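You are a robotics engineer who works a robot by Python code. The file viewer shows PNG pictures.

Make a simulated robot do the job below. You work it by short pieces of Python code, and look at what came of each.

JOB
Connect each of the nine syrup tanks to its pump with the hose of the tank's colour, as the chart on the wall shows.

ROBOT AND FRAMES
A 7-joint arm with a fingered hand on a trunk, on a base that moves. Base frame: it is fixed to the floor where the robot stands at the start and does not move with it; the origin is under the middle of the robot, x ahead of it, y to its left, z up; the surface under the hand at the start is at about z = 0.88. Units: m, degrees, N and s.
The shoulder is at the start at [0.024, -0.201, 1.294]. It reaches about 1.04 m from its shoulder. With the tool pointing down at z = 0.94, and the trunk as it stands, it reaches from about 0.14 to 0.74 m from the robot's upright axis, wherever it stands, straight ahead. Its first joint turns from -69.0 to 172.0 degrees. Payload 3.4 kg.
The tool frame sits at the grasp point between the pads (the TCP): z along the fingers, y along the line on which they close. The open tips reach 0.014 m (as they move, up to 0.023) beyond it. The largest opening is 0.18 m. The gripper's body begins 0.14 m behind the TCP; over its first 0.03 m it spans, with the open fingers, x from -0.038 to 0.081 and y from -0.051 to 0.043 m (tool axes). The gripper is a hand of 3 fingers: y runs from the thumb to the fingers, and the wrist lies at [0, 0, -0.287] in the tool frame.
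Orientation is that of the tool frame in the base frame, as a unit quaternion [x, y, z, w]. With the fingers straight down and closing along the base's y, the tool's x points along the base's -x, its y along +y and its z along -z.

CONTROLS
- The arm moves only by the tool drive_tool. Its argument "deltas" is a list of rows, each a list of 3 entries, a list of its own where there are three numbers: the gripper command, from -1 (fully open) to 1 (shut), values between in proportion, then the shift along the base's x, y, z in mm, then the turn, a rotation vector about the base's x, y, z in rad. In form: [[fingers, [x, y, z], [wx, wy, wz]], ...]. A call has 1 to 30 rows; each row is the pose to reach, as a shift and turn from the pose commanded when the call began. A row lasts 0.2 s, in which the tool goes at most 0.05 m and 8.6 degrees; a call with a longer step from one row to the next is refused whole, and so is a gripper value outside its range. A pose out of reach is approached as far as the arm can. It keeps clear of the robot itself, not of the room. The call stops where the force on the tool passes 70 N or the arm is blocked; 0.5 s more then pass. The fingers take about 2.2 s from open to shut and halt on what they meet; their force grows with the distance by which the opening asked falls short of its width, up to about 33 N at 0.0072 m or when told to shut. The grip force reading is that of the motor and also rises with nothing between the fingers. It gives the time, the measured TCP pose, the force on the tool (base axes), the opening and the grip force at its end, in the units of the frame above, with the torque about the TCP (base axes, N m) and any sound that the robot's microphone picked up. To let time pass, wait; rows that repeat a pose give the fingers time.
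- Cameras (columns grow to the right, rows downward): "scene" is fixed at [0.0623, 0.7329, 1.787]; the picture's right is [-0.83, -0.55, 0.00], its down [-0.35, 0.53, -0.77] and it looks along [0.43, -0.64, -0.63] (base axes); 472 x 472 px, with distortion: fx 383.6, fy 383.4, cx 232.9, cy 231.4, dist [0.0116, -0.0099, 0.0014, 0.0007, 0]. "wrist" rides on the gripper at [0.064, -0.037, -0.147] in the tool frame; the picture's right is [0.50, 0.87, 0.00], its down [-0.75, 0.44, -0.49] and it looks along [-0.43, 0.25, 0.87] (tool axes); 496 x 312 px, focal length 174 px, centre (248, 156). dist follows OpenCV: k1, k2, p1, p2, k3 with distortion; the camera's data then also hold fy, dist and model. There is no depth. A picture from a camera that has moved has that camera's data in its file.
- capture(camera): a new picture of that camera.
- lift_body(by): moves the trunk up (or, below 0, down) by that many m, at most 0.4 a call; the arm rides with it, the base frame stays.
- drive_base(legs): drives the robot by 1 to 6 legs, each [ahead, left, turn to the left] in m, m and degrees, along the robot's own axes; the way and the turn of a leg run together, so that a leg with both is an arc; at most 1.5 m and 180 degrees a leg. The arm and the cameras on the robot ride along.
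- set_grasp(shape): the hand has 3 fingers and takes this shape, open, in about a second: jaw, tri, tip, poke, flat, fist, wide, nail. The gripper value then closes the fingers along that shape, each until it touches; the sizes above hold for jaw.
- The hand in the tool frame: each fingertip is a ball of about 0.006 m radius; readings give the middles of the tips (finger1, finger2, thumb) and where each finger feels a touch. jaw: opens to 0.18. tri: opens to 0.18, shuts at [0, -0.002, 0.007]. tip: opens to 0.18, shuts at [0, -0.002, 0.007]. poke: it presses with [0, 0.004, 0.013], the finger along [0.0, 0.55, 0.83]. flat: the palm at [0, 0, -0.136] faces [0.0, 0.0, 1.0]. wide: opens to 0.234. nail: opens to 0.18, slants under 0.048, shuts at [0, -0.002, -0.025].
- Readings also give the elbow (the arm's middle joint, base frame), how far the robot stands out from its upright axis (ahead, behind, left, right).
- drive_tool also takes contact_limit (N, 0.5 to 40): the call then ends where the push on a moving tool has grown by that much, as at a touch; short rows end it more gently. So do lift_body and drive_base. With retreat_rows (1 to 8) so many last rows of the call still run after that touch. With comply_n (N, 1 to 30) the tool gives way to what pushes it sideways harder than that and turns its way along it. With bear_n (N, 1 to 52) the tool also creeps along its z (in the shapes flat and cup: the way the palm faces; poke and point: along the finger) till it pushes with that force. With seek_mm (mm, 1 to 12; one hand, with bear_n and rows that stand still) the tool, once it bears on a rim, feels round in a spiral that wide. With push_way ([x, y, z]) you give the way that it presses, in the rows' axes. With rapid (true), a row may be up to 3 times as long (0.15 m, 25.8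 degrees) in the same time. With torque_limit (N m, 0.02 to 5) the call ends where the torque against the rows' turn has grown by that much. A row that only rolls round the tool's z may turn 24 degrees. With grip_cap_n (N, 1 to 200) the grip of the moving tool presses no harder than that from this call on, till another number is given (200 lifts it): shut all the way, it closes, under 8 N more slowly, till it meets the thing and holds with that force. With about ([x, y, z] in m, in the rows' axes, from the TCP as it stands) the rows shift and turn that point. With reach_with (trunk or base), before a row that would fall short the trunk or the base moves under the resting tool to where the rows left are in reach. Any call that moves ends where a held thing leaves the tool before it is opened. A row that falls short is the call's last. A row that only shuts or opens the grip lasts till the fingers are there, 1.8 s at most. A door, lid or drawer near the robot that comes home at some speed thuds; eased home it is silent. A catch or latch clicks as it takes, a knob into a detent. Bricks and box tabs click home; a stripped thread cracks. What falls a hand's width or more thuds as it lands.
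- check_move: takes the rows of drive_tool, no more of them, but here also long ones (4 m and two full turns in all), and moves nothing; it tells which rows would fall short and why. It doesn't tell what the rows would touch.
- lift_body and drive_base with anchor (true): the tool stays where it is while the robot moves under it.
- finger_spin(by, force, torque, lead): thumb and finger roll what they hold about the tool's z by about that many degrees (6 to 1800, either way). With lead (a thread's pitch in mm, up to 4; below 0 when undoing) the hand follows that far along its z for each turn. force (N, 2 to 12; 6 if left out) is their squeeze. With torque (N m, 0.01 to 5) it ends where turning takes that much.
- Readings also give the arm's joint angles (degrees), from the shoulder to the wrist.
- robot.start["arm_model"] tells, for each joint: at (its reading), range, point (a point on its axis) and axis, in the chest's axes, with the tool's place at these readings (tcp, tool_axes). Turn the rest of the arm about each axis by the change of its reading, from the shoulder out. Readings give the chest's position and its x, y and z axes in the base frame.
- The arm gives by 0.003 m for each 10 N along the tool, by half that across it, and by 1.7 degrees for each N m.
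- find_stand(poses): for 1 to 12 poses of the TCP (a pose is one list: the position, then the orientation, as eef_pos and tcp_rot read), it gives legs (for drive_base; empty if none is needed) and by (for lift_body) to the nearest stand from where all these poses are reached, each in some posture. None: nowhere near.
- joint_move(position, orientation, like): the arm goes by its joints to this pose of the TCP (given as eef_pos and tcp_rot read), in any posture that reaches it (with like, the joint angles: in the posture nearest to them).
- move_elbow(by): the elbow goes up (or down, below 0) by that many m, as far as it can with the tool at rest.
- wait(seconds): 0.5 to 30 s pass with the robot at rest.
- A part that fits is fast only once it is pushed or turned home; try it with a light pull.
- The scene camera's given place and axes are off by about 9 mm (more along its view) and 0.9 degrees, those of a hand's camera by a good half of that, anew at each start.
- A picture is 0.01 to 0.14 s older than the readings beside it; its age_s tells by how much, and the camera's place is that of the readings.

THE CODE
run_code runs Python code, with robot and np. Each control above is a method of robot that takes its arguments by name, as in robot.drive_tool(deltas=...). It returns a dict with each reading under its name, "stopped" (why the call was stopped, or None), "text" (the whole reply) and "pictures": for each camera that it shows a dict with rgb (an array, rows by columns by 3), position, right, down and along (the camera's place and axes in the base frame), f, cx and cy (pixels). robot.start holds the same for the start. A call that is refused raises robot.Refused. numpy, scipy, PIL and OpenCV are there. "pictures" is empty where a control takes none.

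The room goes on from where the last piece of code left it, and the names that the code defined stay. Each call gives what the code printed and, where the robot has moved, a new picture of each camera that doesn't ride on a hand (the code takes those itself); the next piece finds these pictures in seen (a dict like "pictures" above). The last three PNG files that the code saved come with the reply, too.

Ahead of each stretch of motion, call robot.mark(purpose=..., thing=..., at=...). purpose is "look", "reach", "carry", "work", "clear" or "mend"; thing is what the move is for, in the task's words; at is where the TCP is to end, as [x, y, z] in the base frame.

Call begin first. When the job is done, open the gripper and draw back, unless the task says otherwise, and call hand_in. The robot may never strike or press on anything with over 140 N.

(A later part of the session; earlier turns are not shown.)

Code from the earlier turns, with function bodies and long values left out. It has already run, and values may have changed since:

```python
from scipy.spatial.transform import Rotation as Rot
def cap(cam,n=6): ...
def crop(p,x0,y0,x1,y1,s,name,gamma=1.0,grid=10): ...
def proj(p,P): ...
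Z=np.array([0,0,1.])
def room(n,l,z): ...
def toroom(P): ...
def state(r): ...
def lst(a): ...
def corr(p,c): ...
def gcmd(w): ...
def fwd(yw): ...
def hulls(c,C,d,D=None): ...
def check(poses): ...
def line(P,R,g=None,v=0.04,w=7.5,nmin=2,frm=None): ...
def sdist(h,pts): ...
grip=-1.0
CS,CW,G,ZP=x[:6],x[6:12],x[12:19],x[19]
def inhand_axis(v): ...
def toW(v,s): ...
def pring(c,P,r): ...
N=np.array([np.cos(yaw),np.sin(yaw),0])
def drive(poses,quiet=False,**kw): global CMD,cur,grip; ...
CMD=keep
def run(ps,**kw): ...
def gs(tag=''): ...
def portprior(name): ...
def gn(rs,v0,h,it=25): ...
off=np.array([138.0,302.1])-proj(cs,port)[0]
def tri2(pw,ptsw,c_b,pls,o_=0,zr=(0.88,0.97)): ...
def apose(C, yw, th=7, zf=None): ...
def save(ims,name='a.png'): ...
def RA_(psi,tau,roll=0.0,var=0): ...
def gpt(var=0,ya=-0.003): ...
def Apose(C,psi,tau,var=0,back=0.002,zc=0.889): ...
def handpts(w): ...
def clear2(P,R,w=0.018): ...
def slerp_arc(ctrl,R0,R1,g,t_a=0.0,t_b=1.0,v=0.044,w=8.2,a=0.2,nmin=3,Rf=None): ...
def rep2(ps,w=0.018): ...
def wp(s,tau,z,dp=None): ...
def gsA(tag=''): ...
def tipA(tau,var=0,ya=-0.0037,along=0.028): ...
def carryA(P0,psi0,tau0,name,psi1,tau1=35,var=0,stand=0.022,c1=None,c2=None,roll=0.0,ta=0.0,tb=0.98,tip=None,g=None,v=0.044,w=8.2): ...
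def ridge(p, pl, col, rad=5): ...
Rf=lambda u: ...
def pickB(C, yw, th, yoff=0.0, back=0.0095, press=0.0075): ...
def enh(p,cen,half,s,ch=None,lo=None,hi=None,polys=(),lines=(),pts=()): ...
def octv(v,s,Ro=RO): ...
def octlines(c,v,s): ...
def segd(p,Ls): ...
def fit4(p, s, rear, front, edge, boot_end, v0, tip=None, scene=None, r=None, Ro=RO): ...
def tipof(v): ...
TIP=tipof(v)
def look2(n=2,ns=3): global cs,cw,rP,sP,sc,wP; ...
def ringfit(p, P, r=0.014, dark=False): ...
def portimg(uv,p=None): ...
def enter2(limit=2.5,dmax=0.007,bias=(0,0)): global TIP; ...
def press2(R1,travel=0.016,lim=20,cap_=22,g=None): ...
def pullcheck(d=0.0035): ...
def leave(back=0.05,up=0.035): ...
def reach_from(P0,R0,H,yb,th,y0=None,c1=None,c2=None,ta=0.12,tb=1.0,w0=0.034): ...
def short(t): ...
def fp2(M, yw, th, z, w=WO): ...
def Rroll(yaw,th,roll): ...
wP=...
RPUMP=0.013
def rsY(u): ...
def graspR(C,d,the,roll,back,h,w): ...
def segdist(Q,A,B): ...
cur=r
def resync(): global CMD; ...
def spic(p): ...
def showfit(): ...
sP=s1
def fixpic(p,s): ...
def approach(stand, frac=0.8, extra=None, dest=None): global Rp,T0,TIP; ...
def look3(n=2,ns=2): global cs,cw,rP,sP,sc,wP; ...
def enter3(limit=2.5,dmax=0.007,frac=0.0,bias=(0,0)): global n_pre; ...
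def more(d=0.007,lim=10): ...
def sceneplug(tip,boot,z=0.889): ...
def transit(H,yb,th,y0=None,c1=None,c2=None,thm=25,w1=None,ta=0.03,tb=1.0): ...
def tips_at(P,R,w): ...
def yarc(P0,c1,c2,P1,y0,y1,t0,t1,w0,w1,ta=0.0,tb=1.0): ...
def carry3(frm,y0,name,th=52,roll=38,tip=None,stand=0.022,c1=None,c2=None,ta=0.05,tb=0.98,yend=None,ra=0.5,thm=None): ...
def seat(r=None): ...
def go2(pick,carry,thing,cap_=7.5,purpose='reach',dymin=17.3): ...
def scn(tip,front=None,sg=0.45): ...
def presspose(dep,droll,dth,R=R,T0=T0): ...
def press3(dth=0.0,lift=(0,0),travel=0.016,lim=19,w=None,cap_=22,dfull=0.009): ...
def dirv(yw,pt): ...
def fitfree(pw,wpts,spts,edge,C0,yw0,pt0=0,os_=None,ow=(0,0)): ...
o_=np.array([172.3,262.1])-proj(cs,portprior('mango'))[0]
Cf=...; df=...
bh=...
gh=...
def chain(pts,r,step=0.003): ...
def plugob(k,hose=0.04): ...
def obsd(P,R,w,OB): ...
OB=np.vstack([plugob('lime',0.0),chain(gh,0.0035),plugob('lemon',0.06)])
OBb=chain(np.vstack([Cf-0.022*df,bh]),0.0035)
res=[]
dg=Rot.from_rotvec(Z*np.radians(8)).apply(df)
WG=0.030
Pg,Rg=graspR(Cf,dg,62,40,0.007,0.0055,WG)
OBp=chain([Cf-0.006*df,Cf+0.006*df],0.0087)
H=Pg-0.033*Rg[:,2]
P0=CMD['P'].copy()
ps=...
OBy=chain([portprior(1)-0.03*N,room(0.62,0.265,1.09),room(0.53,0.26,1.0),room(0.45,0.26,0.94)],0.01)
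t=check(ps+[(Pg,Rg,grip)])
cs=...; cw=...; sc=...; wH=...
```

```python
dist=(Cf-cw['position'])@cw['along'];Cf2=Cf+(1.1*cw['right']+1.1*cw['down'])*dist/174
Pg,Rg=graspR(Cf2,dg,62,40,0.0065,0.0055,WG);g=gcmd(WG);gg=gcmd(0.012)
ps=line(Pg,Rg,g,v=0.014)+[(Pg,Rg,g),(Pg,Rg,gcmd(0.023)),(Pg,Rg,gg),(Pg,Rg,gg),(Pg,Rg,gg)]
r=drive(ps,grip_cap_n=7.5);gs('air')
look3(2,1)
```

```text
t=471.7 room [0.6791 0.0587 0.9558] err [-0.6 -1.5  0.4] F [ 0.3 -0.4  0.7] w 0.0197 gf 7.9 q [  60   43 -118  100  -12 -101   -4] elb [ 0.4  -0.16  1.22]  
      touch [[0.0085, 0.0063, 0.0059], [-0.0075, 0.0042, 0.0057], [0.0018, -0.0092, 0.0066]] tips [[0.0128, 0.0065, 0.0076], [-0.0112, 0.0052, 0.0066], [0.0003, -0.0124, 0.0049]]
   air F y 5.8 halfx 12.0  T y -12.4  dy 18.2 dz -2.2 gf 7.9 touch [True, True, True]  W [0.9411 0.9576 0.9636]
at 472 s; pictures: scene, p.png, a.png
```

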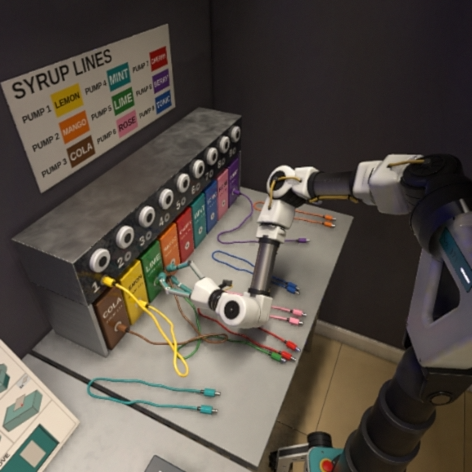

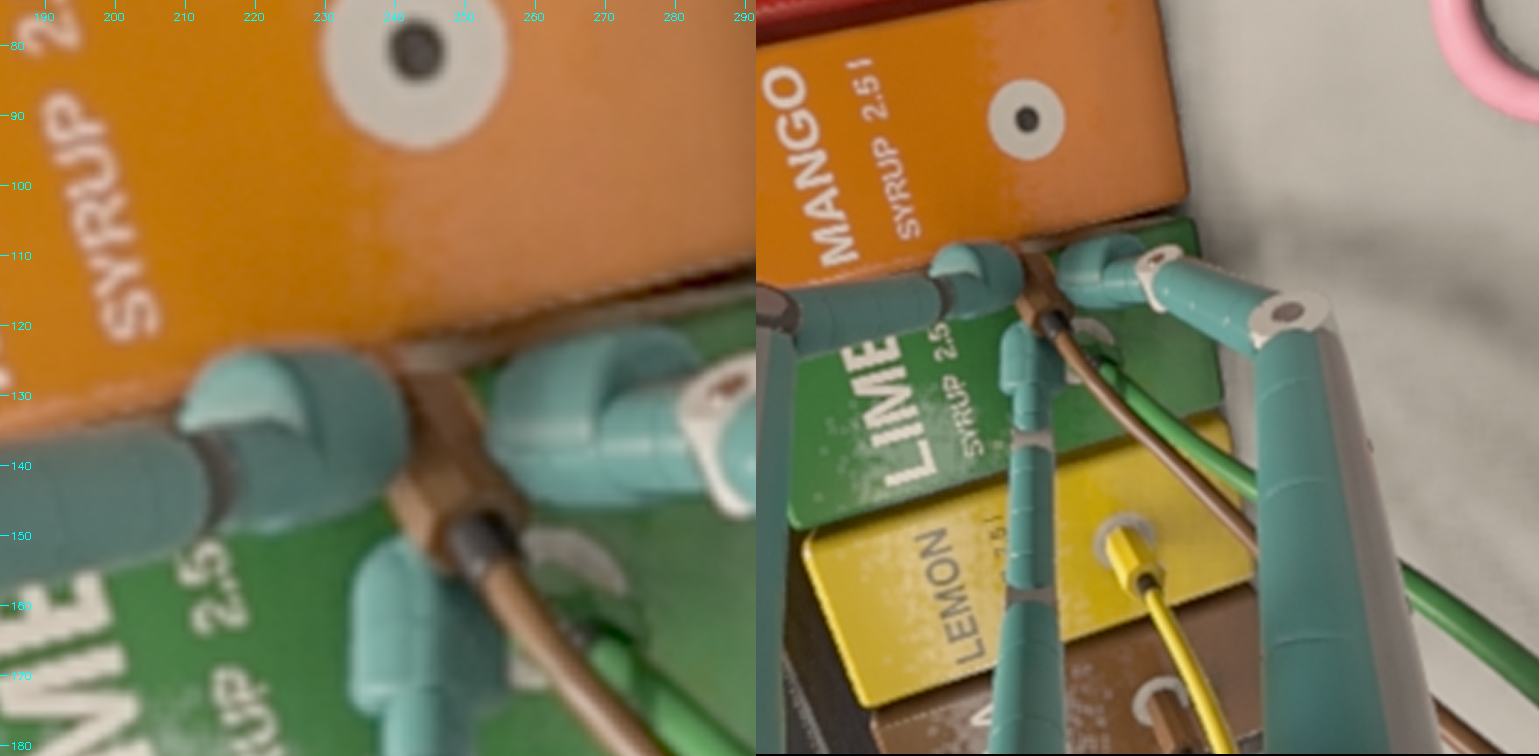

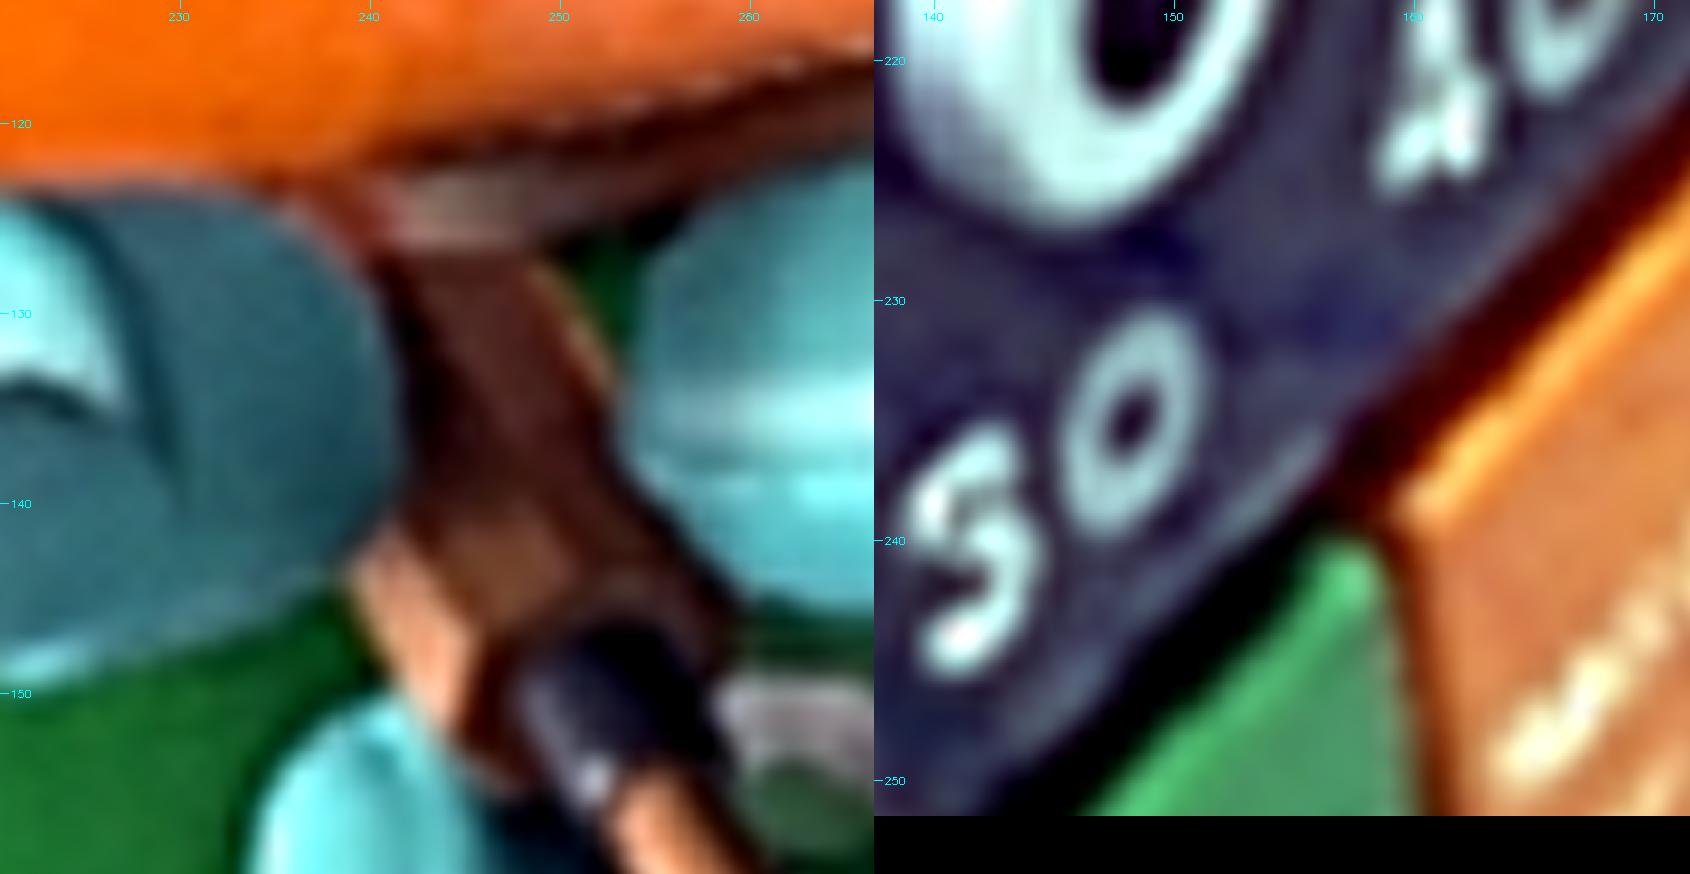

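```python
port=portprior(3)+room(0,-0.003,0.0013)
v=fit4(wP,sP,{-1:(247.1,155.1),0:(244.1,152.4),1:(245.5,146.9),2:(251.6,143.8)},{2:(241.3,126.9),3:(247.3,126.9)},[(238.7,144.0),(252.6,133.2)],(255.2,155.1),[0,0.0,0.012,58,5])
C_,d_=toW(v,sP);save([enh(wP,(246,139),22,19,lines=octlines(cw,v,sP),polys=hulls(cw,C_,d_)[1:])],'a.png')
def aimpose(v,roll,stand,frac=1.0):
    # tool pose that lays the held plug along N, thumb side 'roll' degrees to the right of up
    Ct,dt=inhand_axis(v);up=np.cross([1,0,0],dt);up*=-np.sign(up[1])/np.linalg.norm(up)
    U=Rot.from_rotvec(N*np.radians(roll)).apply(Z);R=np.stack([N,U,np.cross(N,U)],1)@np.stack([dt,up,np.cross(dt,up)],1).T
    return port-stand*N-R@tipof(v),R
for ro in(25,30,35,40,45): print(ro,clear2(*aimpose(v,ro,-0.0135)).round(4))
```

```text
v [  0.0009  -0.0007   0.0101  58.7012   4.9424 -62.3972] sd [0.5 0.3 1.4 1.3 1.1 1.9] 
res [-0.3  0.1 -0.4 -0.   0.2  1.2 -0.7 -0.7  0.5  0.2 -0.2 -0.5  1.6  1.3  0.3 -0.1 -0.7  0.1  0.2  0.2]
along [-5.  -7.2  1.5] above [-4.8 -3.2 12.7] side [ 11.2 -12.7  -1.9] tip px [238.  124.9] dir [ 0.749 -0.65   0.132] tip rel [   1.6  -44.3 -165.7]
25 [ 0.0019 -0.0047  0.2179  0.5967]
30 [ 0.0019 -0.0004  0.2151  0.5865]
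35 [0.0019 0.004  0.2115 0.5762]
40 [0.0019 0.0082 0.2067 0.5666]
45 [0.0019 0.0111 0.2021 0.558 ]
at 472 s; pictures: a.png
```

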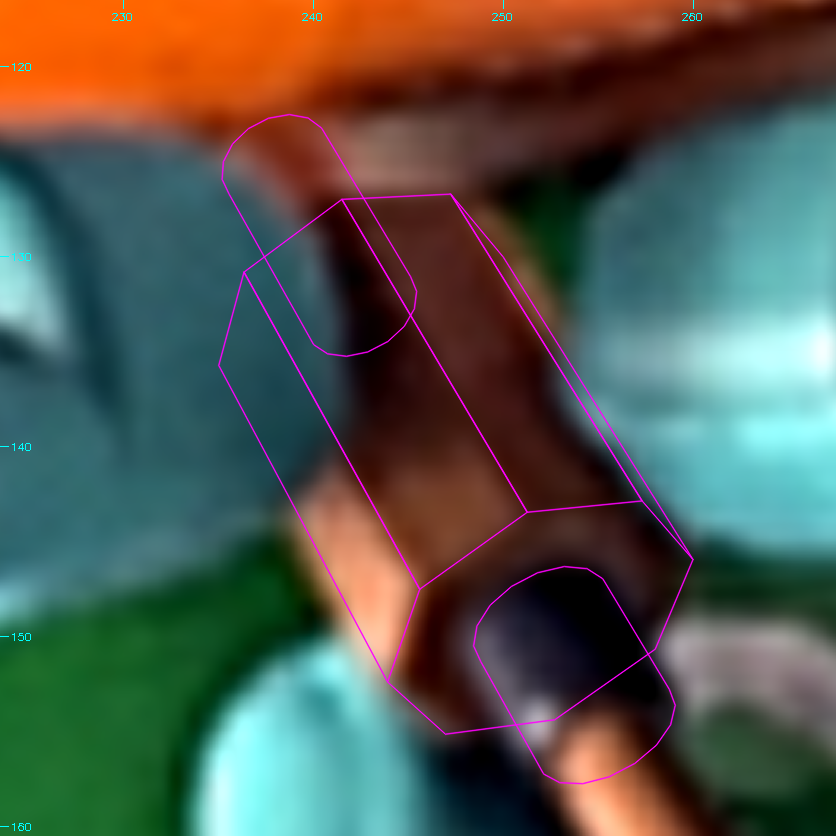

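```python
Pe,Re=aimpose(v,42,0.017);P0=CMD['P'].copy()
ps=slerp_arc([P0,P0-0.035*d_-0.025*N+0.025*Z,Pe-0.05*N-0.02*Z,Pe],CMD['R'],Re,grip,0.12,0.9,v=0.04,w=7)
rep2(ps);print([round(((P+R@tipof(v))@N),3) for P,R,g in ps])
if 'every row' in check(ps):
    robot.mark(purpose='carry',thing='brown (cola) hose plug to pump 3',at=lst(Pe))
    r=run(ps);gs('carried');look3()
    uv=ringfit(wP,port,RPUMP,dark=True)
def showraw(gam=0.55,cen=(245,138),half=23):
    q=dict(wP);q['rgb']=255*(wP['rgb']/255)**gam;C_,d_=toW(v,sP);rr=0.014 if port[2]<1 else RPUMP;cc=proj(cs,port-0.012*N)[0]
    save([enh(q,cen,half,19,lines=octlines(cw,v,sP),polys=hulls(cw,C_,d_)[1:]+[pring(cw,port,rr),pring(cw,port,0.0042)]),enh(sc,cc,12,36,polys=[h+o_ for h in hulls(cs,C_,d_)]+[pring(cs,port,rr)+o_])],'a.png')
    save([enh(q,cen,half,19),enh(sc,cc,12,36)],'b.png');print('wrist x0,y0',int(cen[0]-half),int(cen[1]-half),'s19 | scene x0,y0',int(cc[0]-12),int(cc[1]-12),'s36 offset',2*half*19)
o_=np.array([148.25,235.0])-proj(cs,port)[0];showraw()
```

```text
rows 10 clear face/head/table/wall [0.013 0.024 0.029 0.563] | every row is in reach
[np.float64(0.704), np.float64(0.691), np.float64(0.678), np.float64(0.668), np.float64(0.663), np.float64(0.661), np.float64(0.664), np.float64(0.673), np.float64(0.684), np.float64(0.689)]
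t=474.1 room [0.6509 0.0791 1.1269] err [-2.7 -0.4  0.8] F [ 0.9 -0.3 -0.5] w 0.0184 gf 7.5 q [  79   81 -118  128  -27  -46  -24] elb [ 0.29 -0.35  1.35]  
      touch [[0.0098, 0.0064, 0.0058], [-0.0057, 0.0063, 0.0054], [0.0021, -0.0082, 0.0069]] tips [[0.0128, 0.0065, 0.0076], [-0.0104, 0.0076, 0.007], [0.0005, -0.0129, 0.0053]]
   carried F y 7.0 halfx 11.6  T y -12.9  dy 19.9 dz -2.0 gf 7.5 touch [True, True, True]  W [1.1115 1.1264 1.1333]
ring px [233.71 115.38] shift [1.11 0.73] n 64 rms 0.18
wrist x0,y0 222 115 s19 | scene x0,y0 140 223 s36 offset 874
at 475 s; pictures: scene, p.png, a.png, b.png
```

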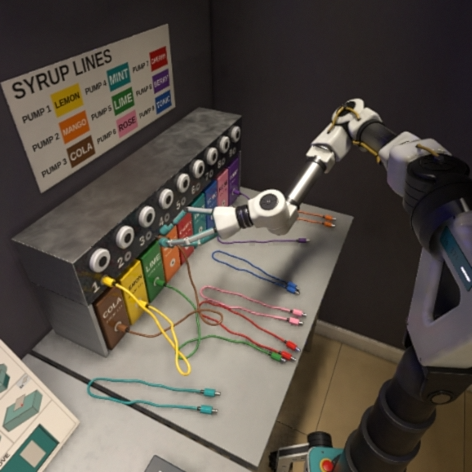

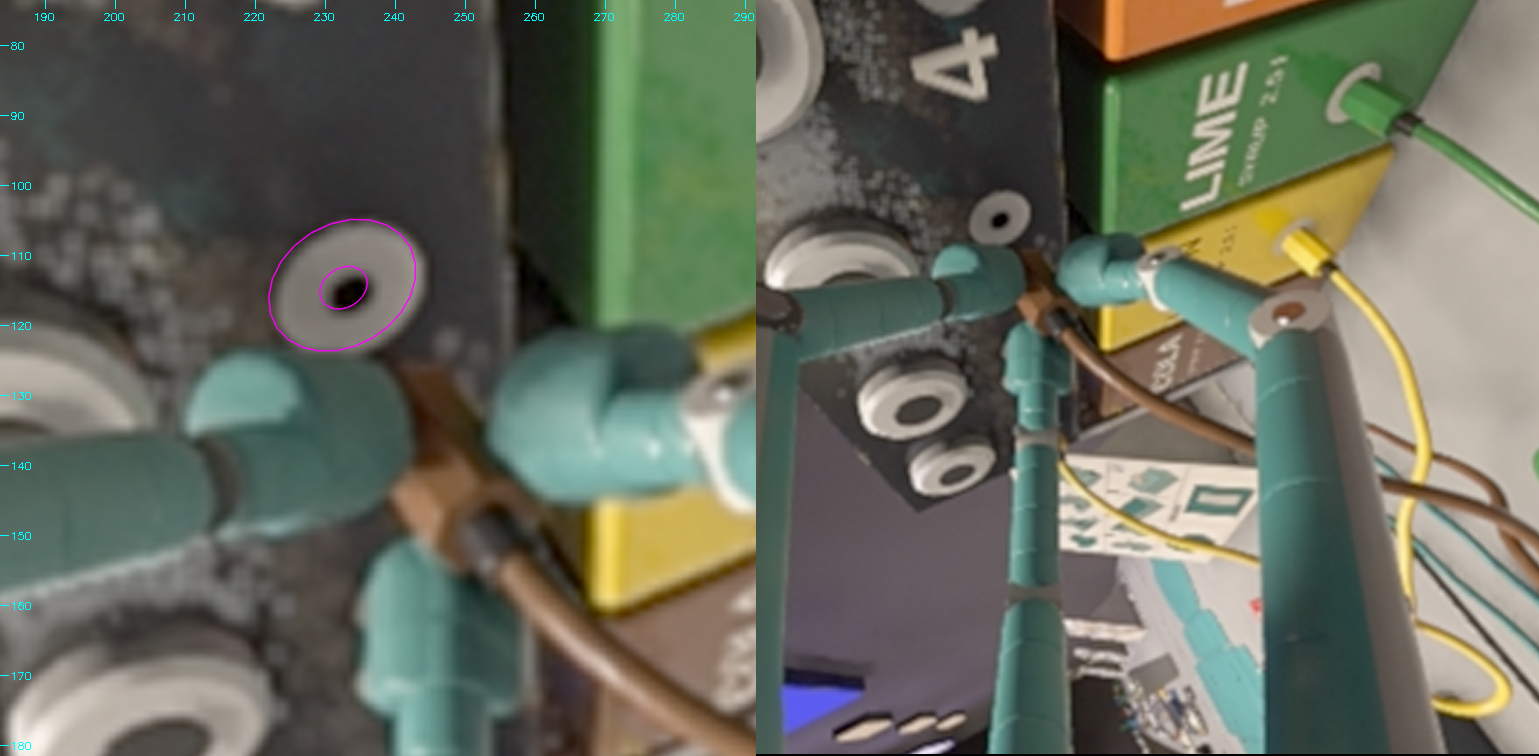

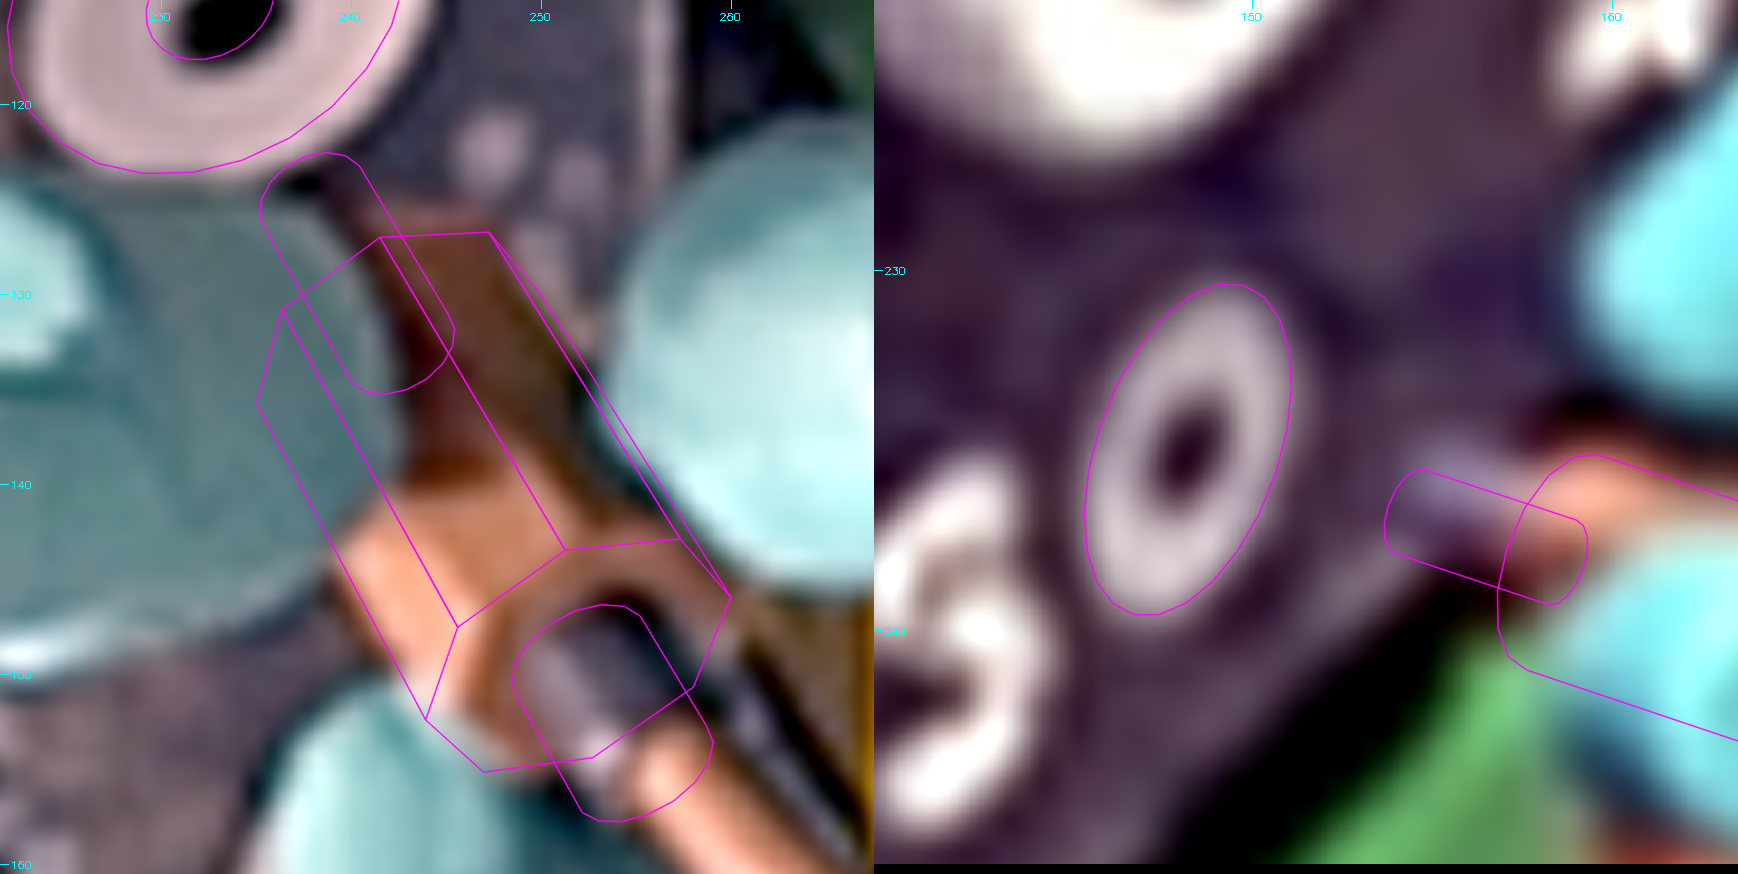

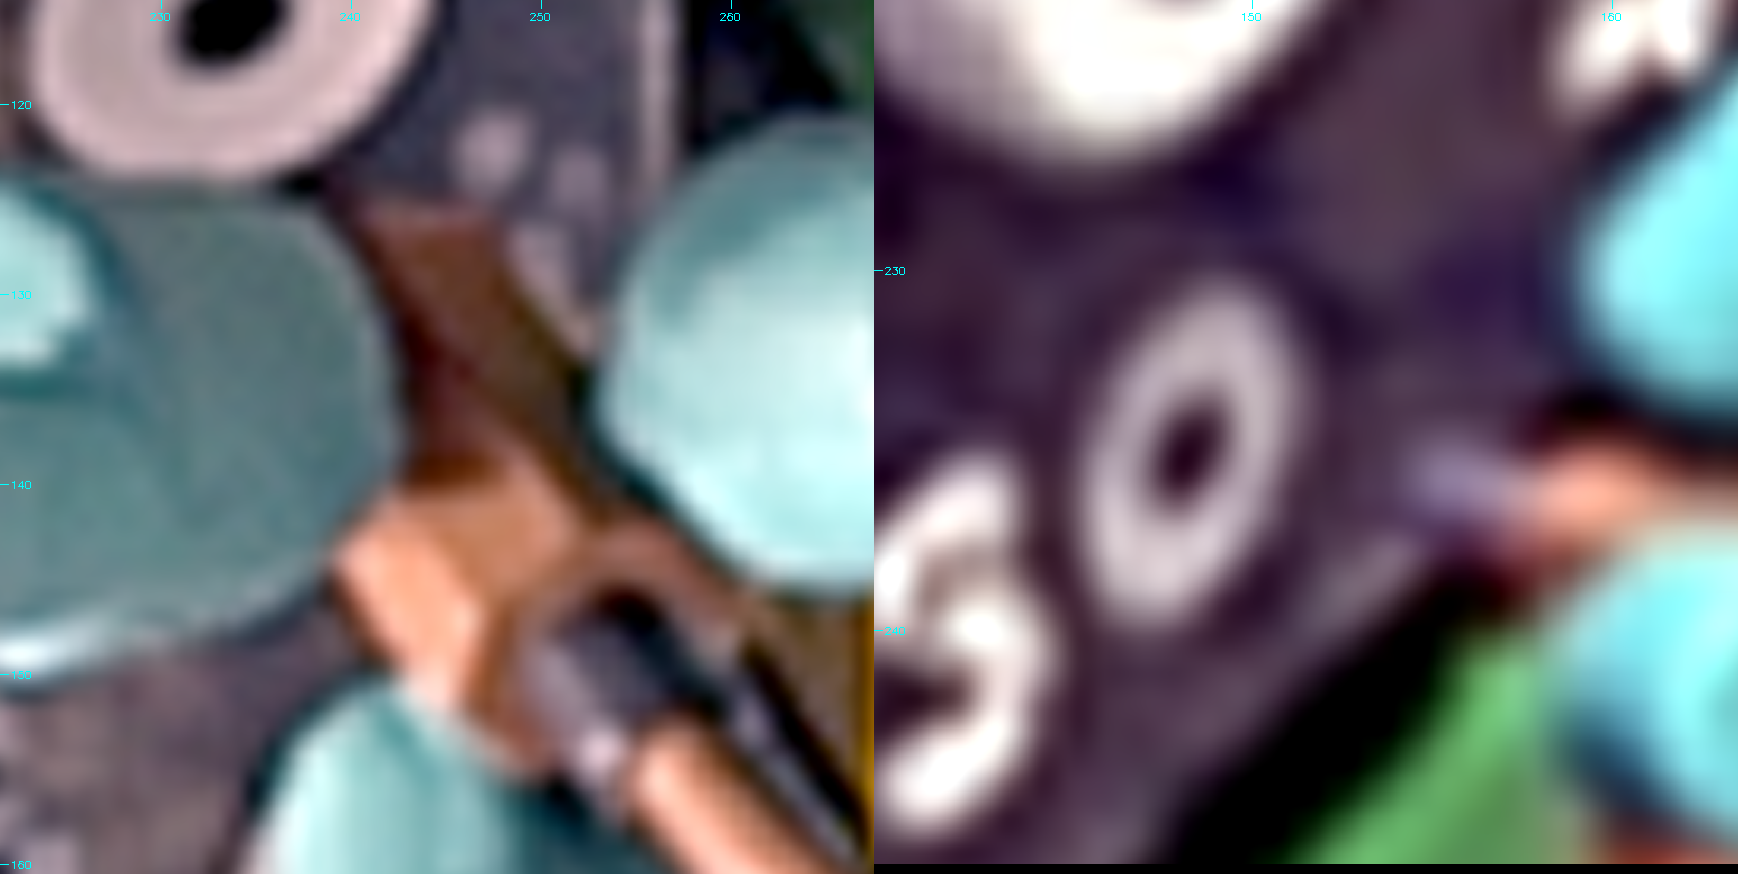

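```python
p0=port.copy();port=portimg(uv);print(toroom(port-p0)*1e3);o_=np.array([148.25,235.0])-proj(cs,port)[0]
v=fit4(wP,sP,{-1:(249.1,155.6),0:(245.7,152.1),1:(247.1,146.6),2:(252.4,142.7),4:(260.7,146.6)},{2:(240.7,125.8),3:(247.3,125.8)},[(239.0,144.2),(251.5,132.7)],(257.0,154.5),v,scene=scn((154.8,236.4),(158.2,237.2)))
P,R=approach(0.006,0.8)
robot.mark(purpose='work',thing='brown plug into pump 3 port',at=lst(P+0.019*N))
r=drive(line(P,R,v=0.01,w=4)+[(P,R,grip)]);gs('near');look3(1,2);uv=ringfit(wP,port,RPUMP,dark=True);showraw()
```

```text
[ 0.      1.5633 -1.1382]
v [  0.0013  -0.0006   0.0103  55.273    3.5776 -61.8428] sd [0.3 0.2 0.9 1.2 1.  1.8] 
res [-2.4 -1.6 -1.1  0.1 -0.2  1.3  0.4  0.7  0.1 -2.7  1.6  2.4 -1.   1.3  2.4 -0.4 -0.1 -0.  -0.1 -1.9  1.1  0.1 -0.9  0.3  0.1  0. ]
along [-5.6 -8.1  2.8] above [-4.3 -4.9 12.9] side [ 10.7 -12.4  -2.2] tip px [236.9 124.7] dir [ 0.998 -0.023  0.059] tip rel [-19.6  -2.8   3.1]
t=475.9 room [0.6654 0.0805 1.1238] err [-1.9 -1.2 -0.9] F [ 0.7  0.3 -0.5] w 0.0184 gf 7.6 q [  80   81 -117  126  -22  -42  -26] elb [ 0.29 -0.35  1.35]  
      touch [[0.0094, 0.0056, 0.0051], [-0.006, 0.0046, 0.0066], [0.0013, -0.0096, 0.0075]] tips [[0.0122, 0.0087, 0.0059], [-0.0104, 0.0076, 0.007], [-0.0004, -0.0133, 0.0053]]
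   near F y 8.1 halfx 11.3  T y -13.3  dy 21.4 dz -1.1 gf 7.6 touch [True, True, True]  W [1.1078 1.1233 1.1306]
ring px [234.45 121.47] shift [ 0.23 -1.02] n 40 rms 0.1
wrist x0,y0 222 115 s19 | scene x0,y0 140 223 s36 offset 874
at 477 s; pictures: scene, p.png, a.png, b.png
```

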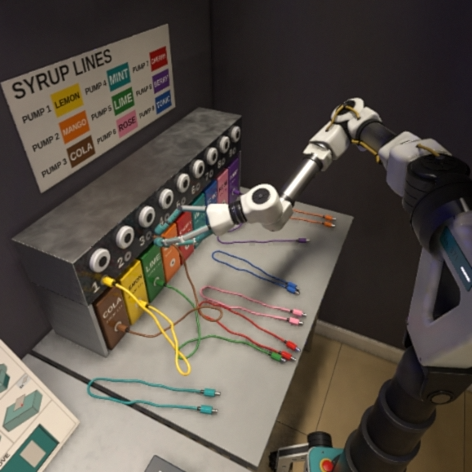

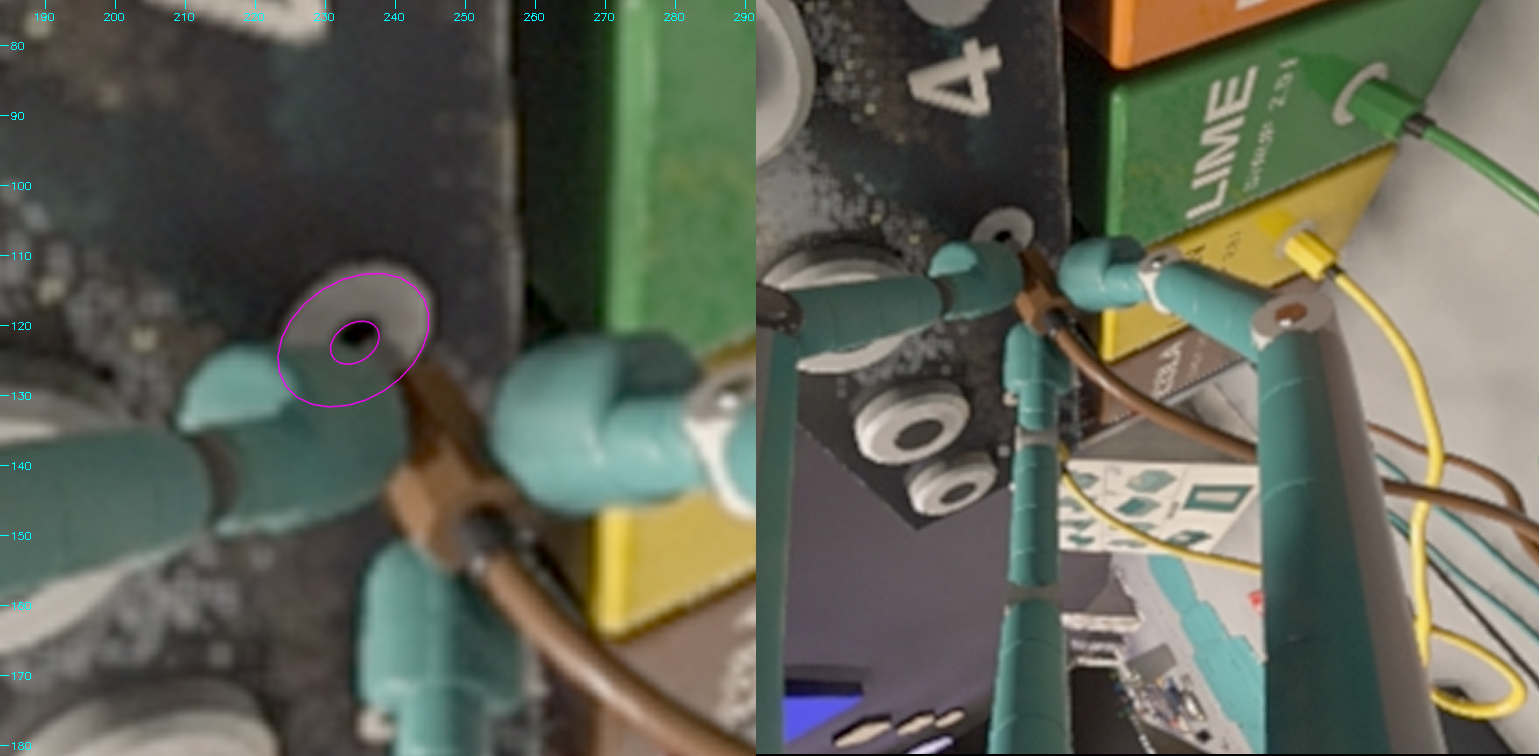

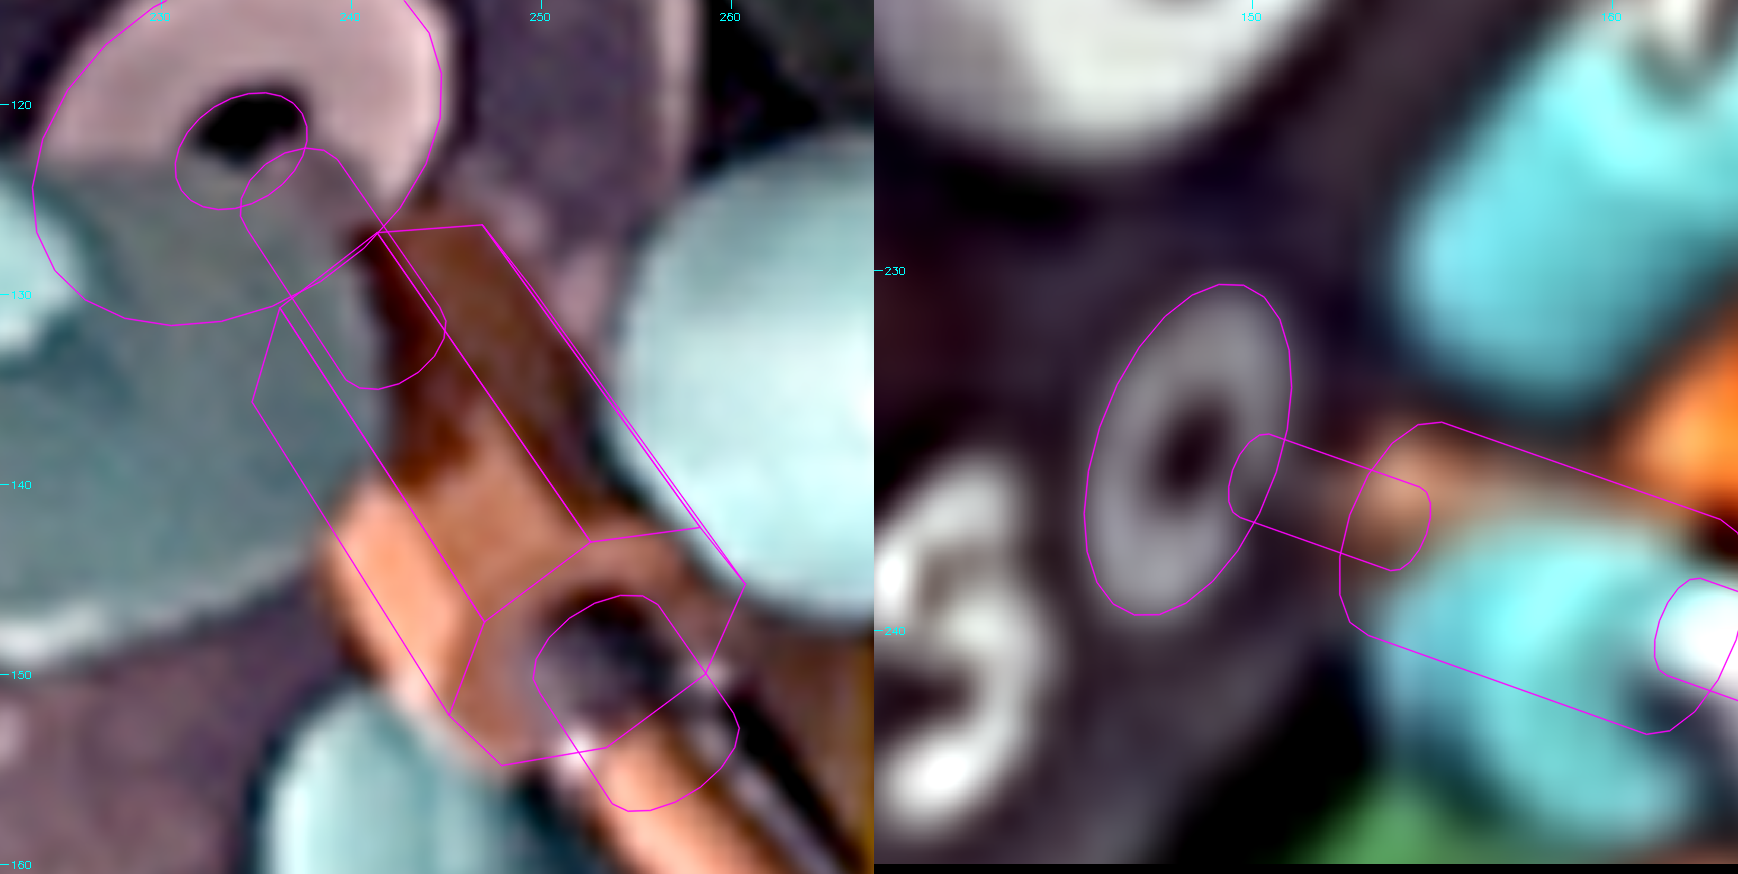

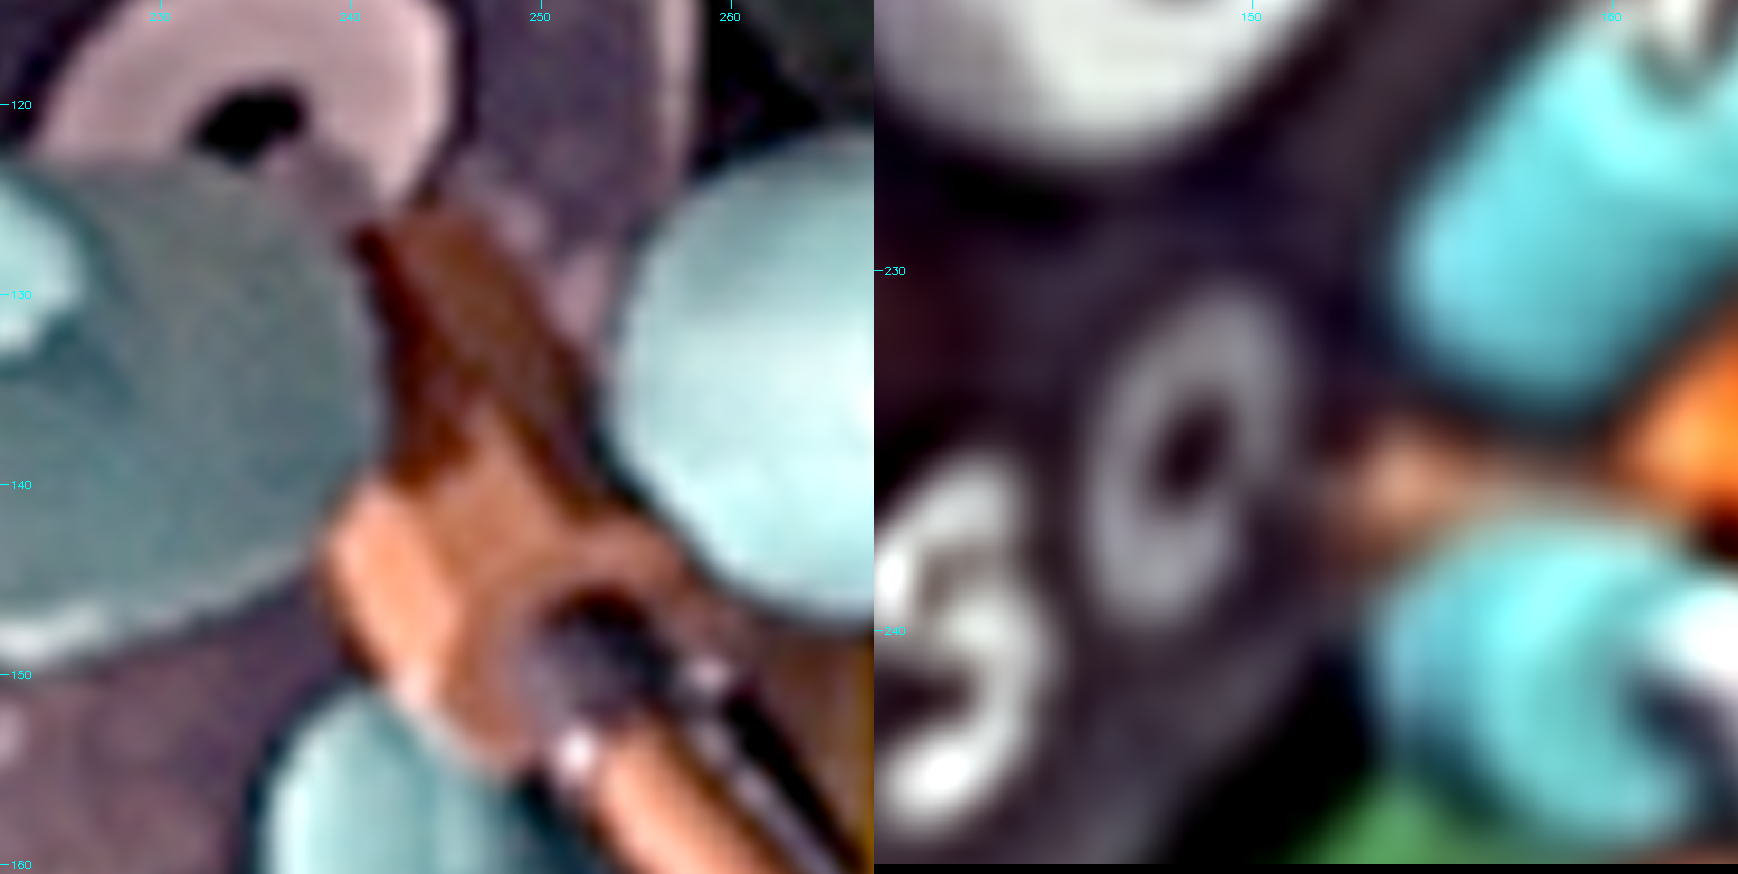

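```python
p0=port.copy();port=portimg(uv);print(toroom(port-p0)*1e3);o_=np.array([148.25,235.0])-proj(cs,port)[0]
v=fit4(wP,sP,{-1:(248.1,155.4),0:(244.4,152.1),1:(245.8,146.6),2:(251.8,142.4)},{2:(241.0,126.3),3:(246.2,125.3)},[(238.3,144.0),(250.2,130.3)],(255.7,154.8),v,tip=(237.3,124.7),scene=scn((150.4,236.1),(153.8,237.0)))
def enter4(limit=2.5,dmax=0.0065,frac=0.0,bias=(0,0)):
    P,R=approach(0.0,frac);b=room(0,*bias);C,d=toW(v,sP);gap=(port-(C+0.0259*d))@N
    ps=[(P+b-min(0.004,max(gap-0.0015,0.002))*N,R,grip)]+[(P+b+dn*N,R,grip) for dn in(-0.0015,0.001,0.0035,dmax)]
    r=drive(ps,contact_limit=limit);s=state(cur);dep=toroom(s['P']+s['R']@TIP-port)*1e3;print('in',dep.round(1));gs('entered');return dep[0]
dep=enter4(frac=0.5)
look3(1,1);showraw()
```

```text
[ 0.     -1.309  -0.4884]
v [  0.0018  -0.0014   0.009   57.4522   3.5598 -64.7924] sd [0.3 0.2 0.8 0.8 0.7 1.7] 
res [-1.3 -1.4 -0.2 -0.1 -0.   1.  -1.   0.7 -0.6  0.6  0.8  1.8  2.6  0.1  0.5 -0.8 -0.6 -0.3 -0.7 -0.7  0.7  0.1 -1.7 -0.3  0.1  0.2]
along [-7.4 -7.3  3.1] above [-6.8 -6.5 12. ] side [  9.7 -13.   -3.6] tip px [237.1 124.6] dir [ 1.     0.021 -0.011] tip rel [-5.9  0.1 -0.6]
t=480.7 room [0.6751 0.0804 1.1259] err [-0.5 -1.6  0.4] F [-1.7  0.9  0.2] w 0.018 gf 6.9 q [  80   80 -116  124  -22  -42  -26] elb [ 0.3  -0.34  1.35] STOP stopped in row 5: the force on the tool changed by as much as was asked; th 
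      touch [[0.0092, 0.0062, 0.0057], [-0.0058, 0.0058, 0.0055], [0.0016, -0.0098, 0.0082]] tips [[0.0129, 0.008, 0.0057], [-0.0097, 0.0058, 0.0061], [-0.0004, -0.0133, 0.0053]]
in [ 3.8 -0.5  1. ]
   entered F y 6.9 halfx 11.3  T y -13.3  dy 20.2 dz -0.6 gf 6.9 touch [True, True, True]  W [1.11   1.1265 1.1327]
wrist x0,y0 222 115 s19 | scene x0,y0 140 223 s36 offset 874
at 481 s; pictures: scene, p.png, a.png, b.png
```

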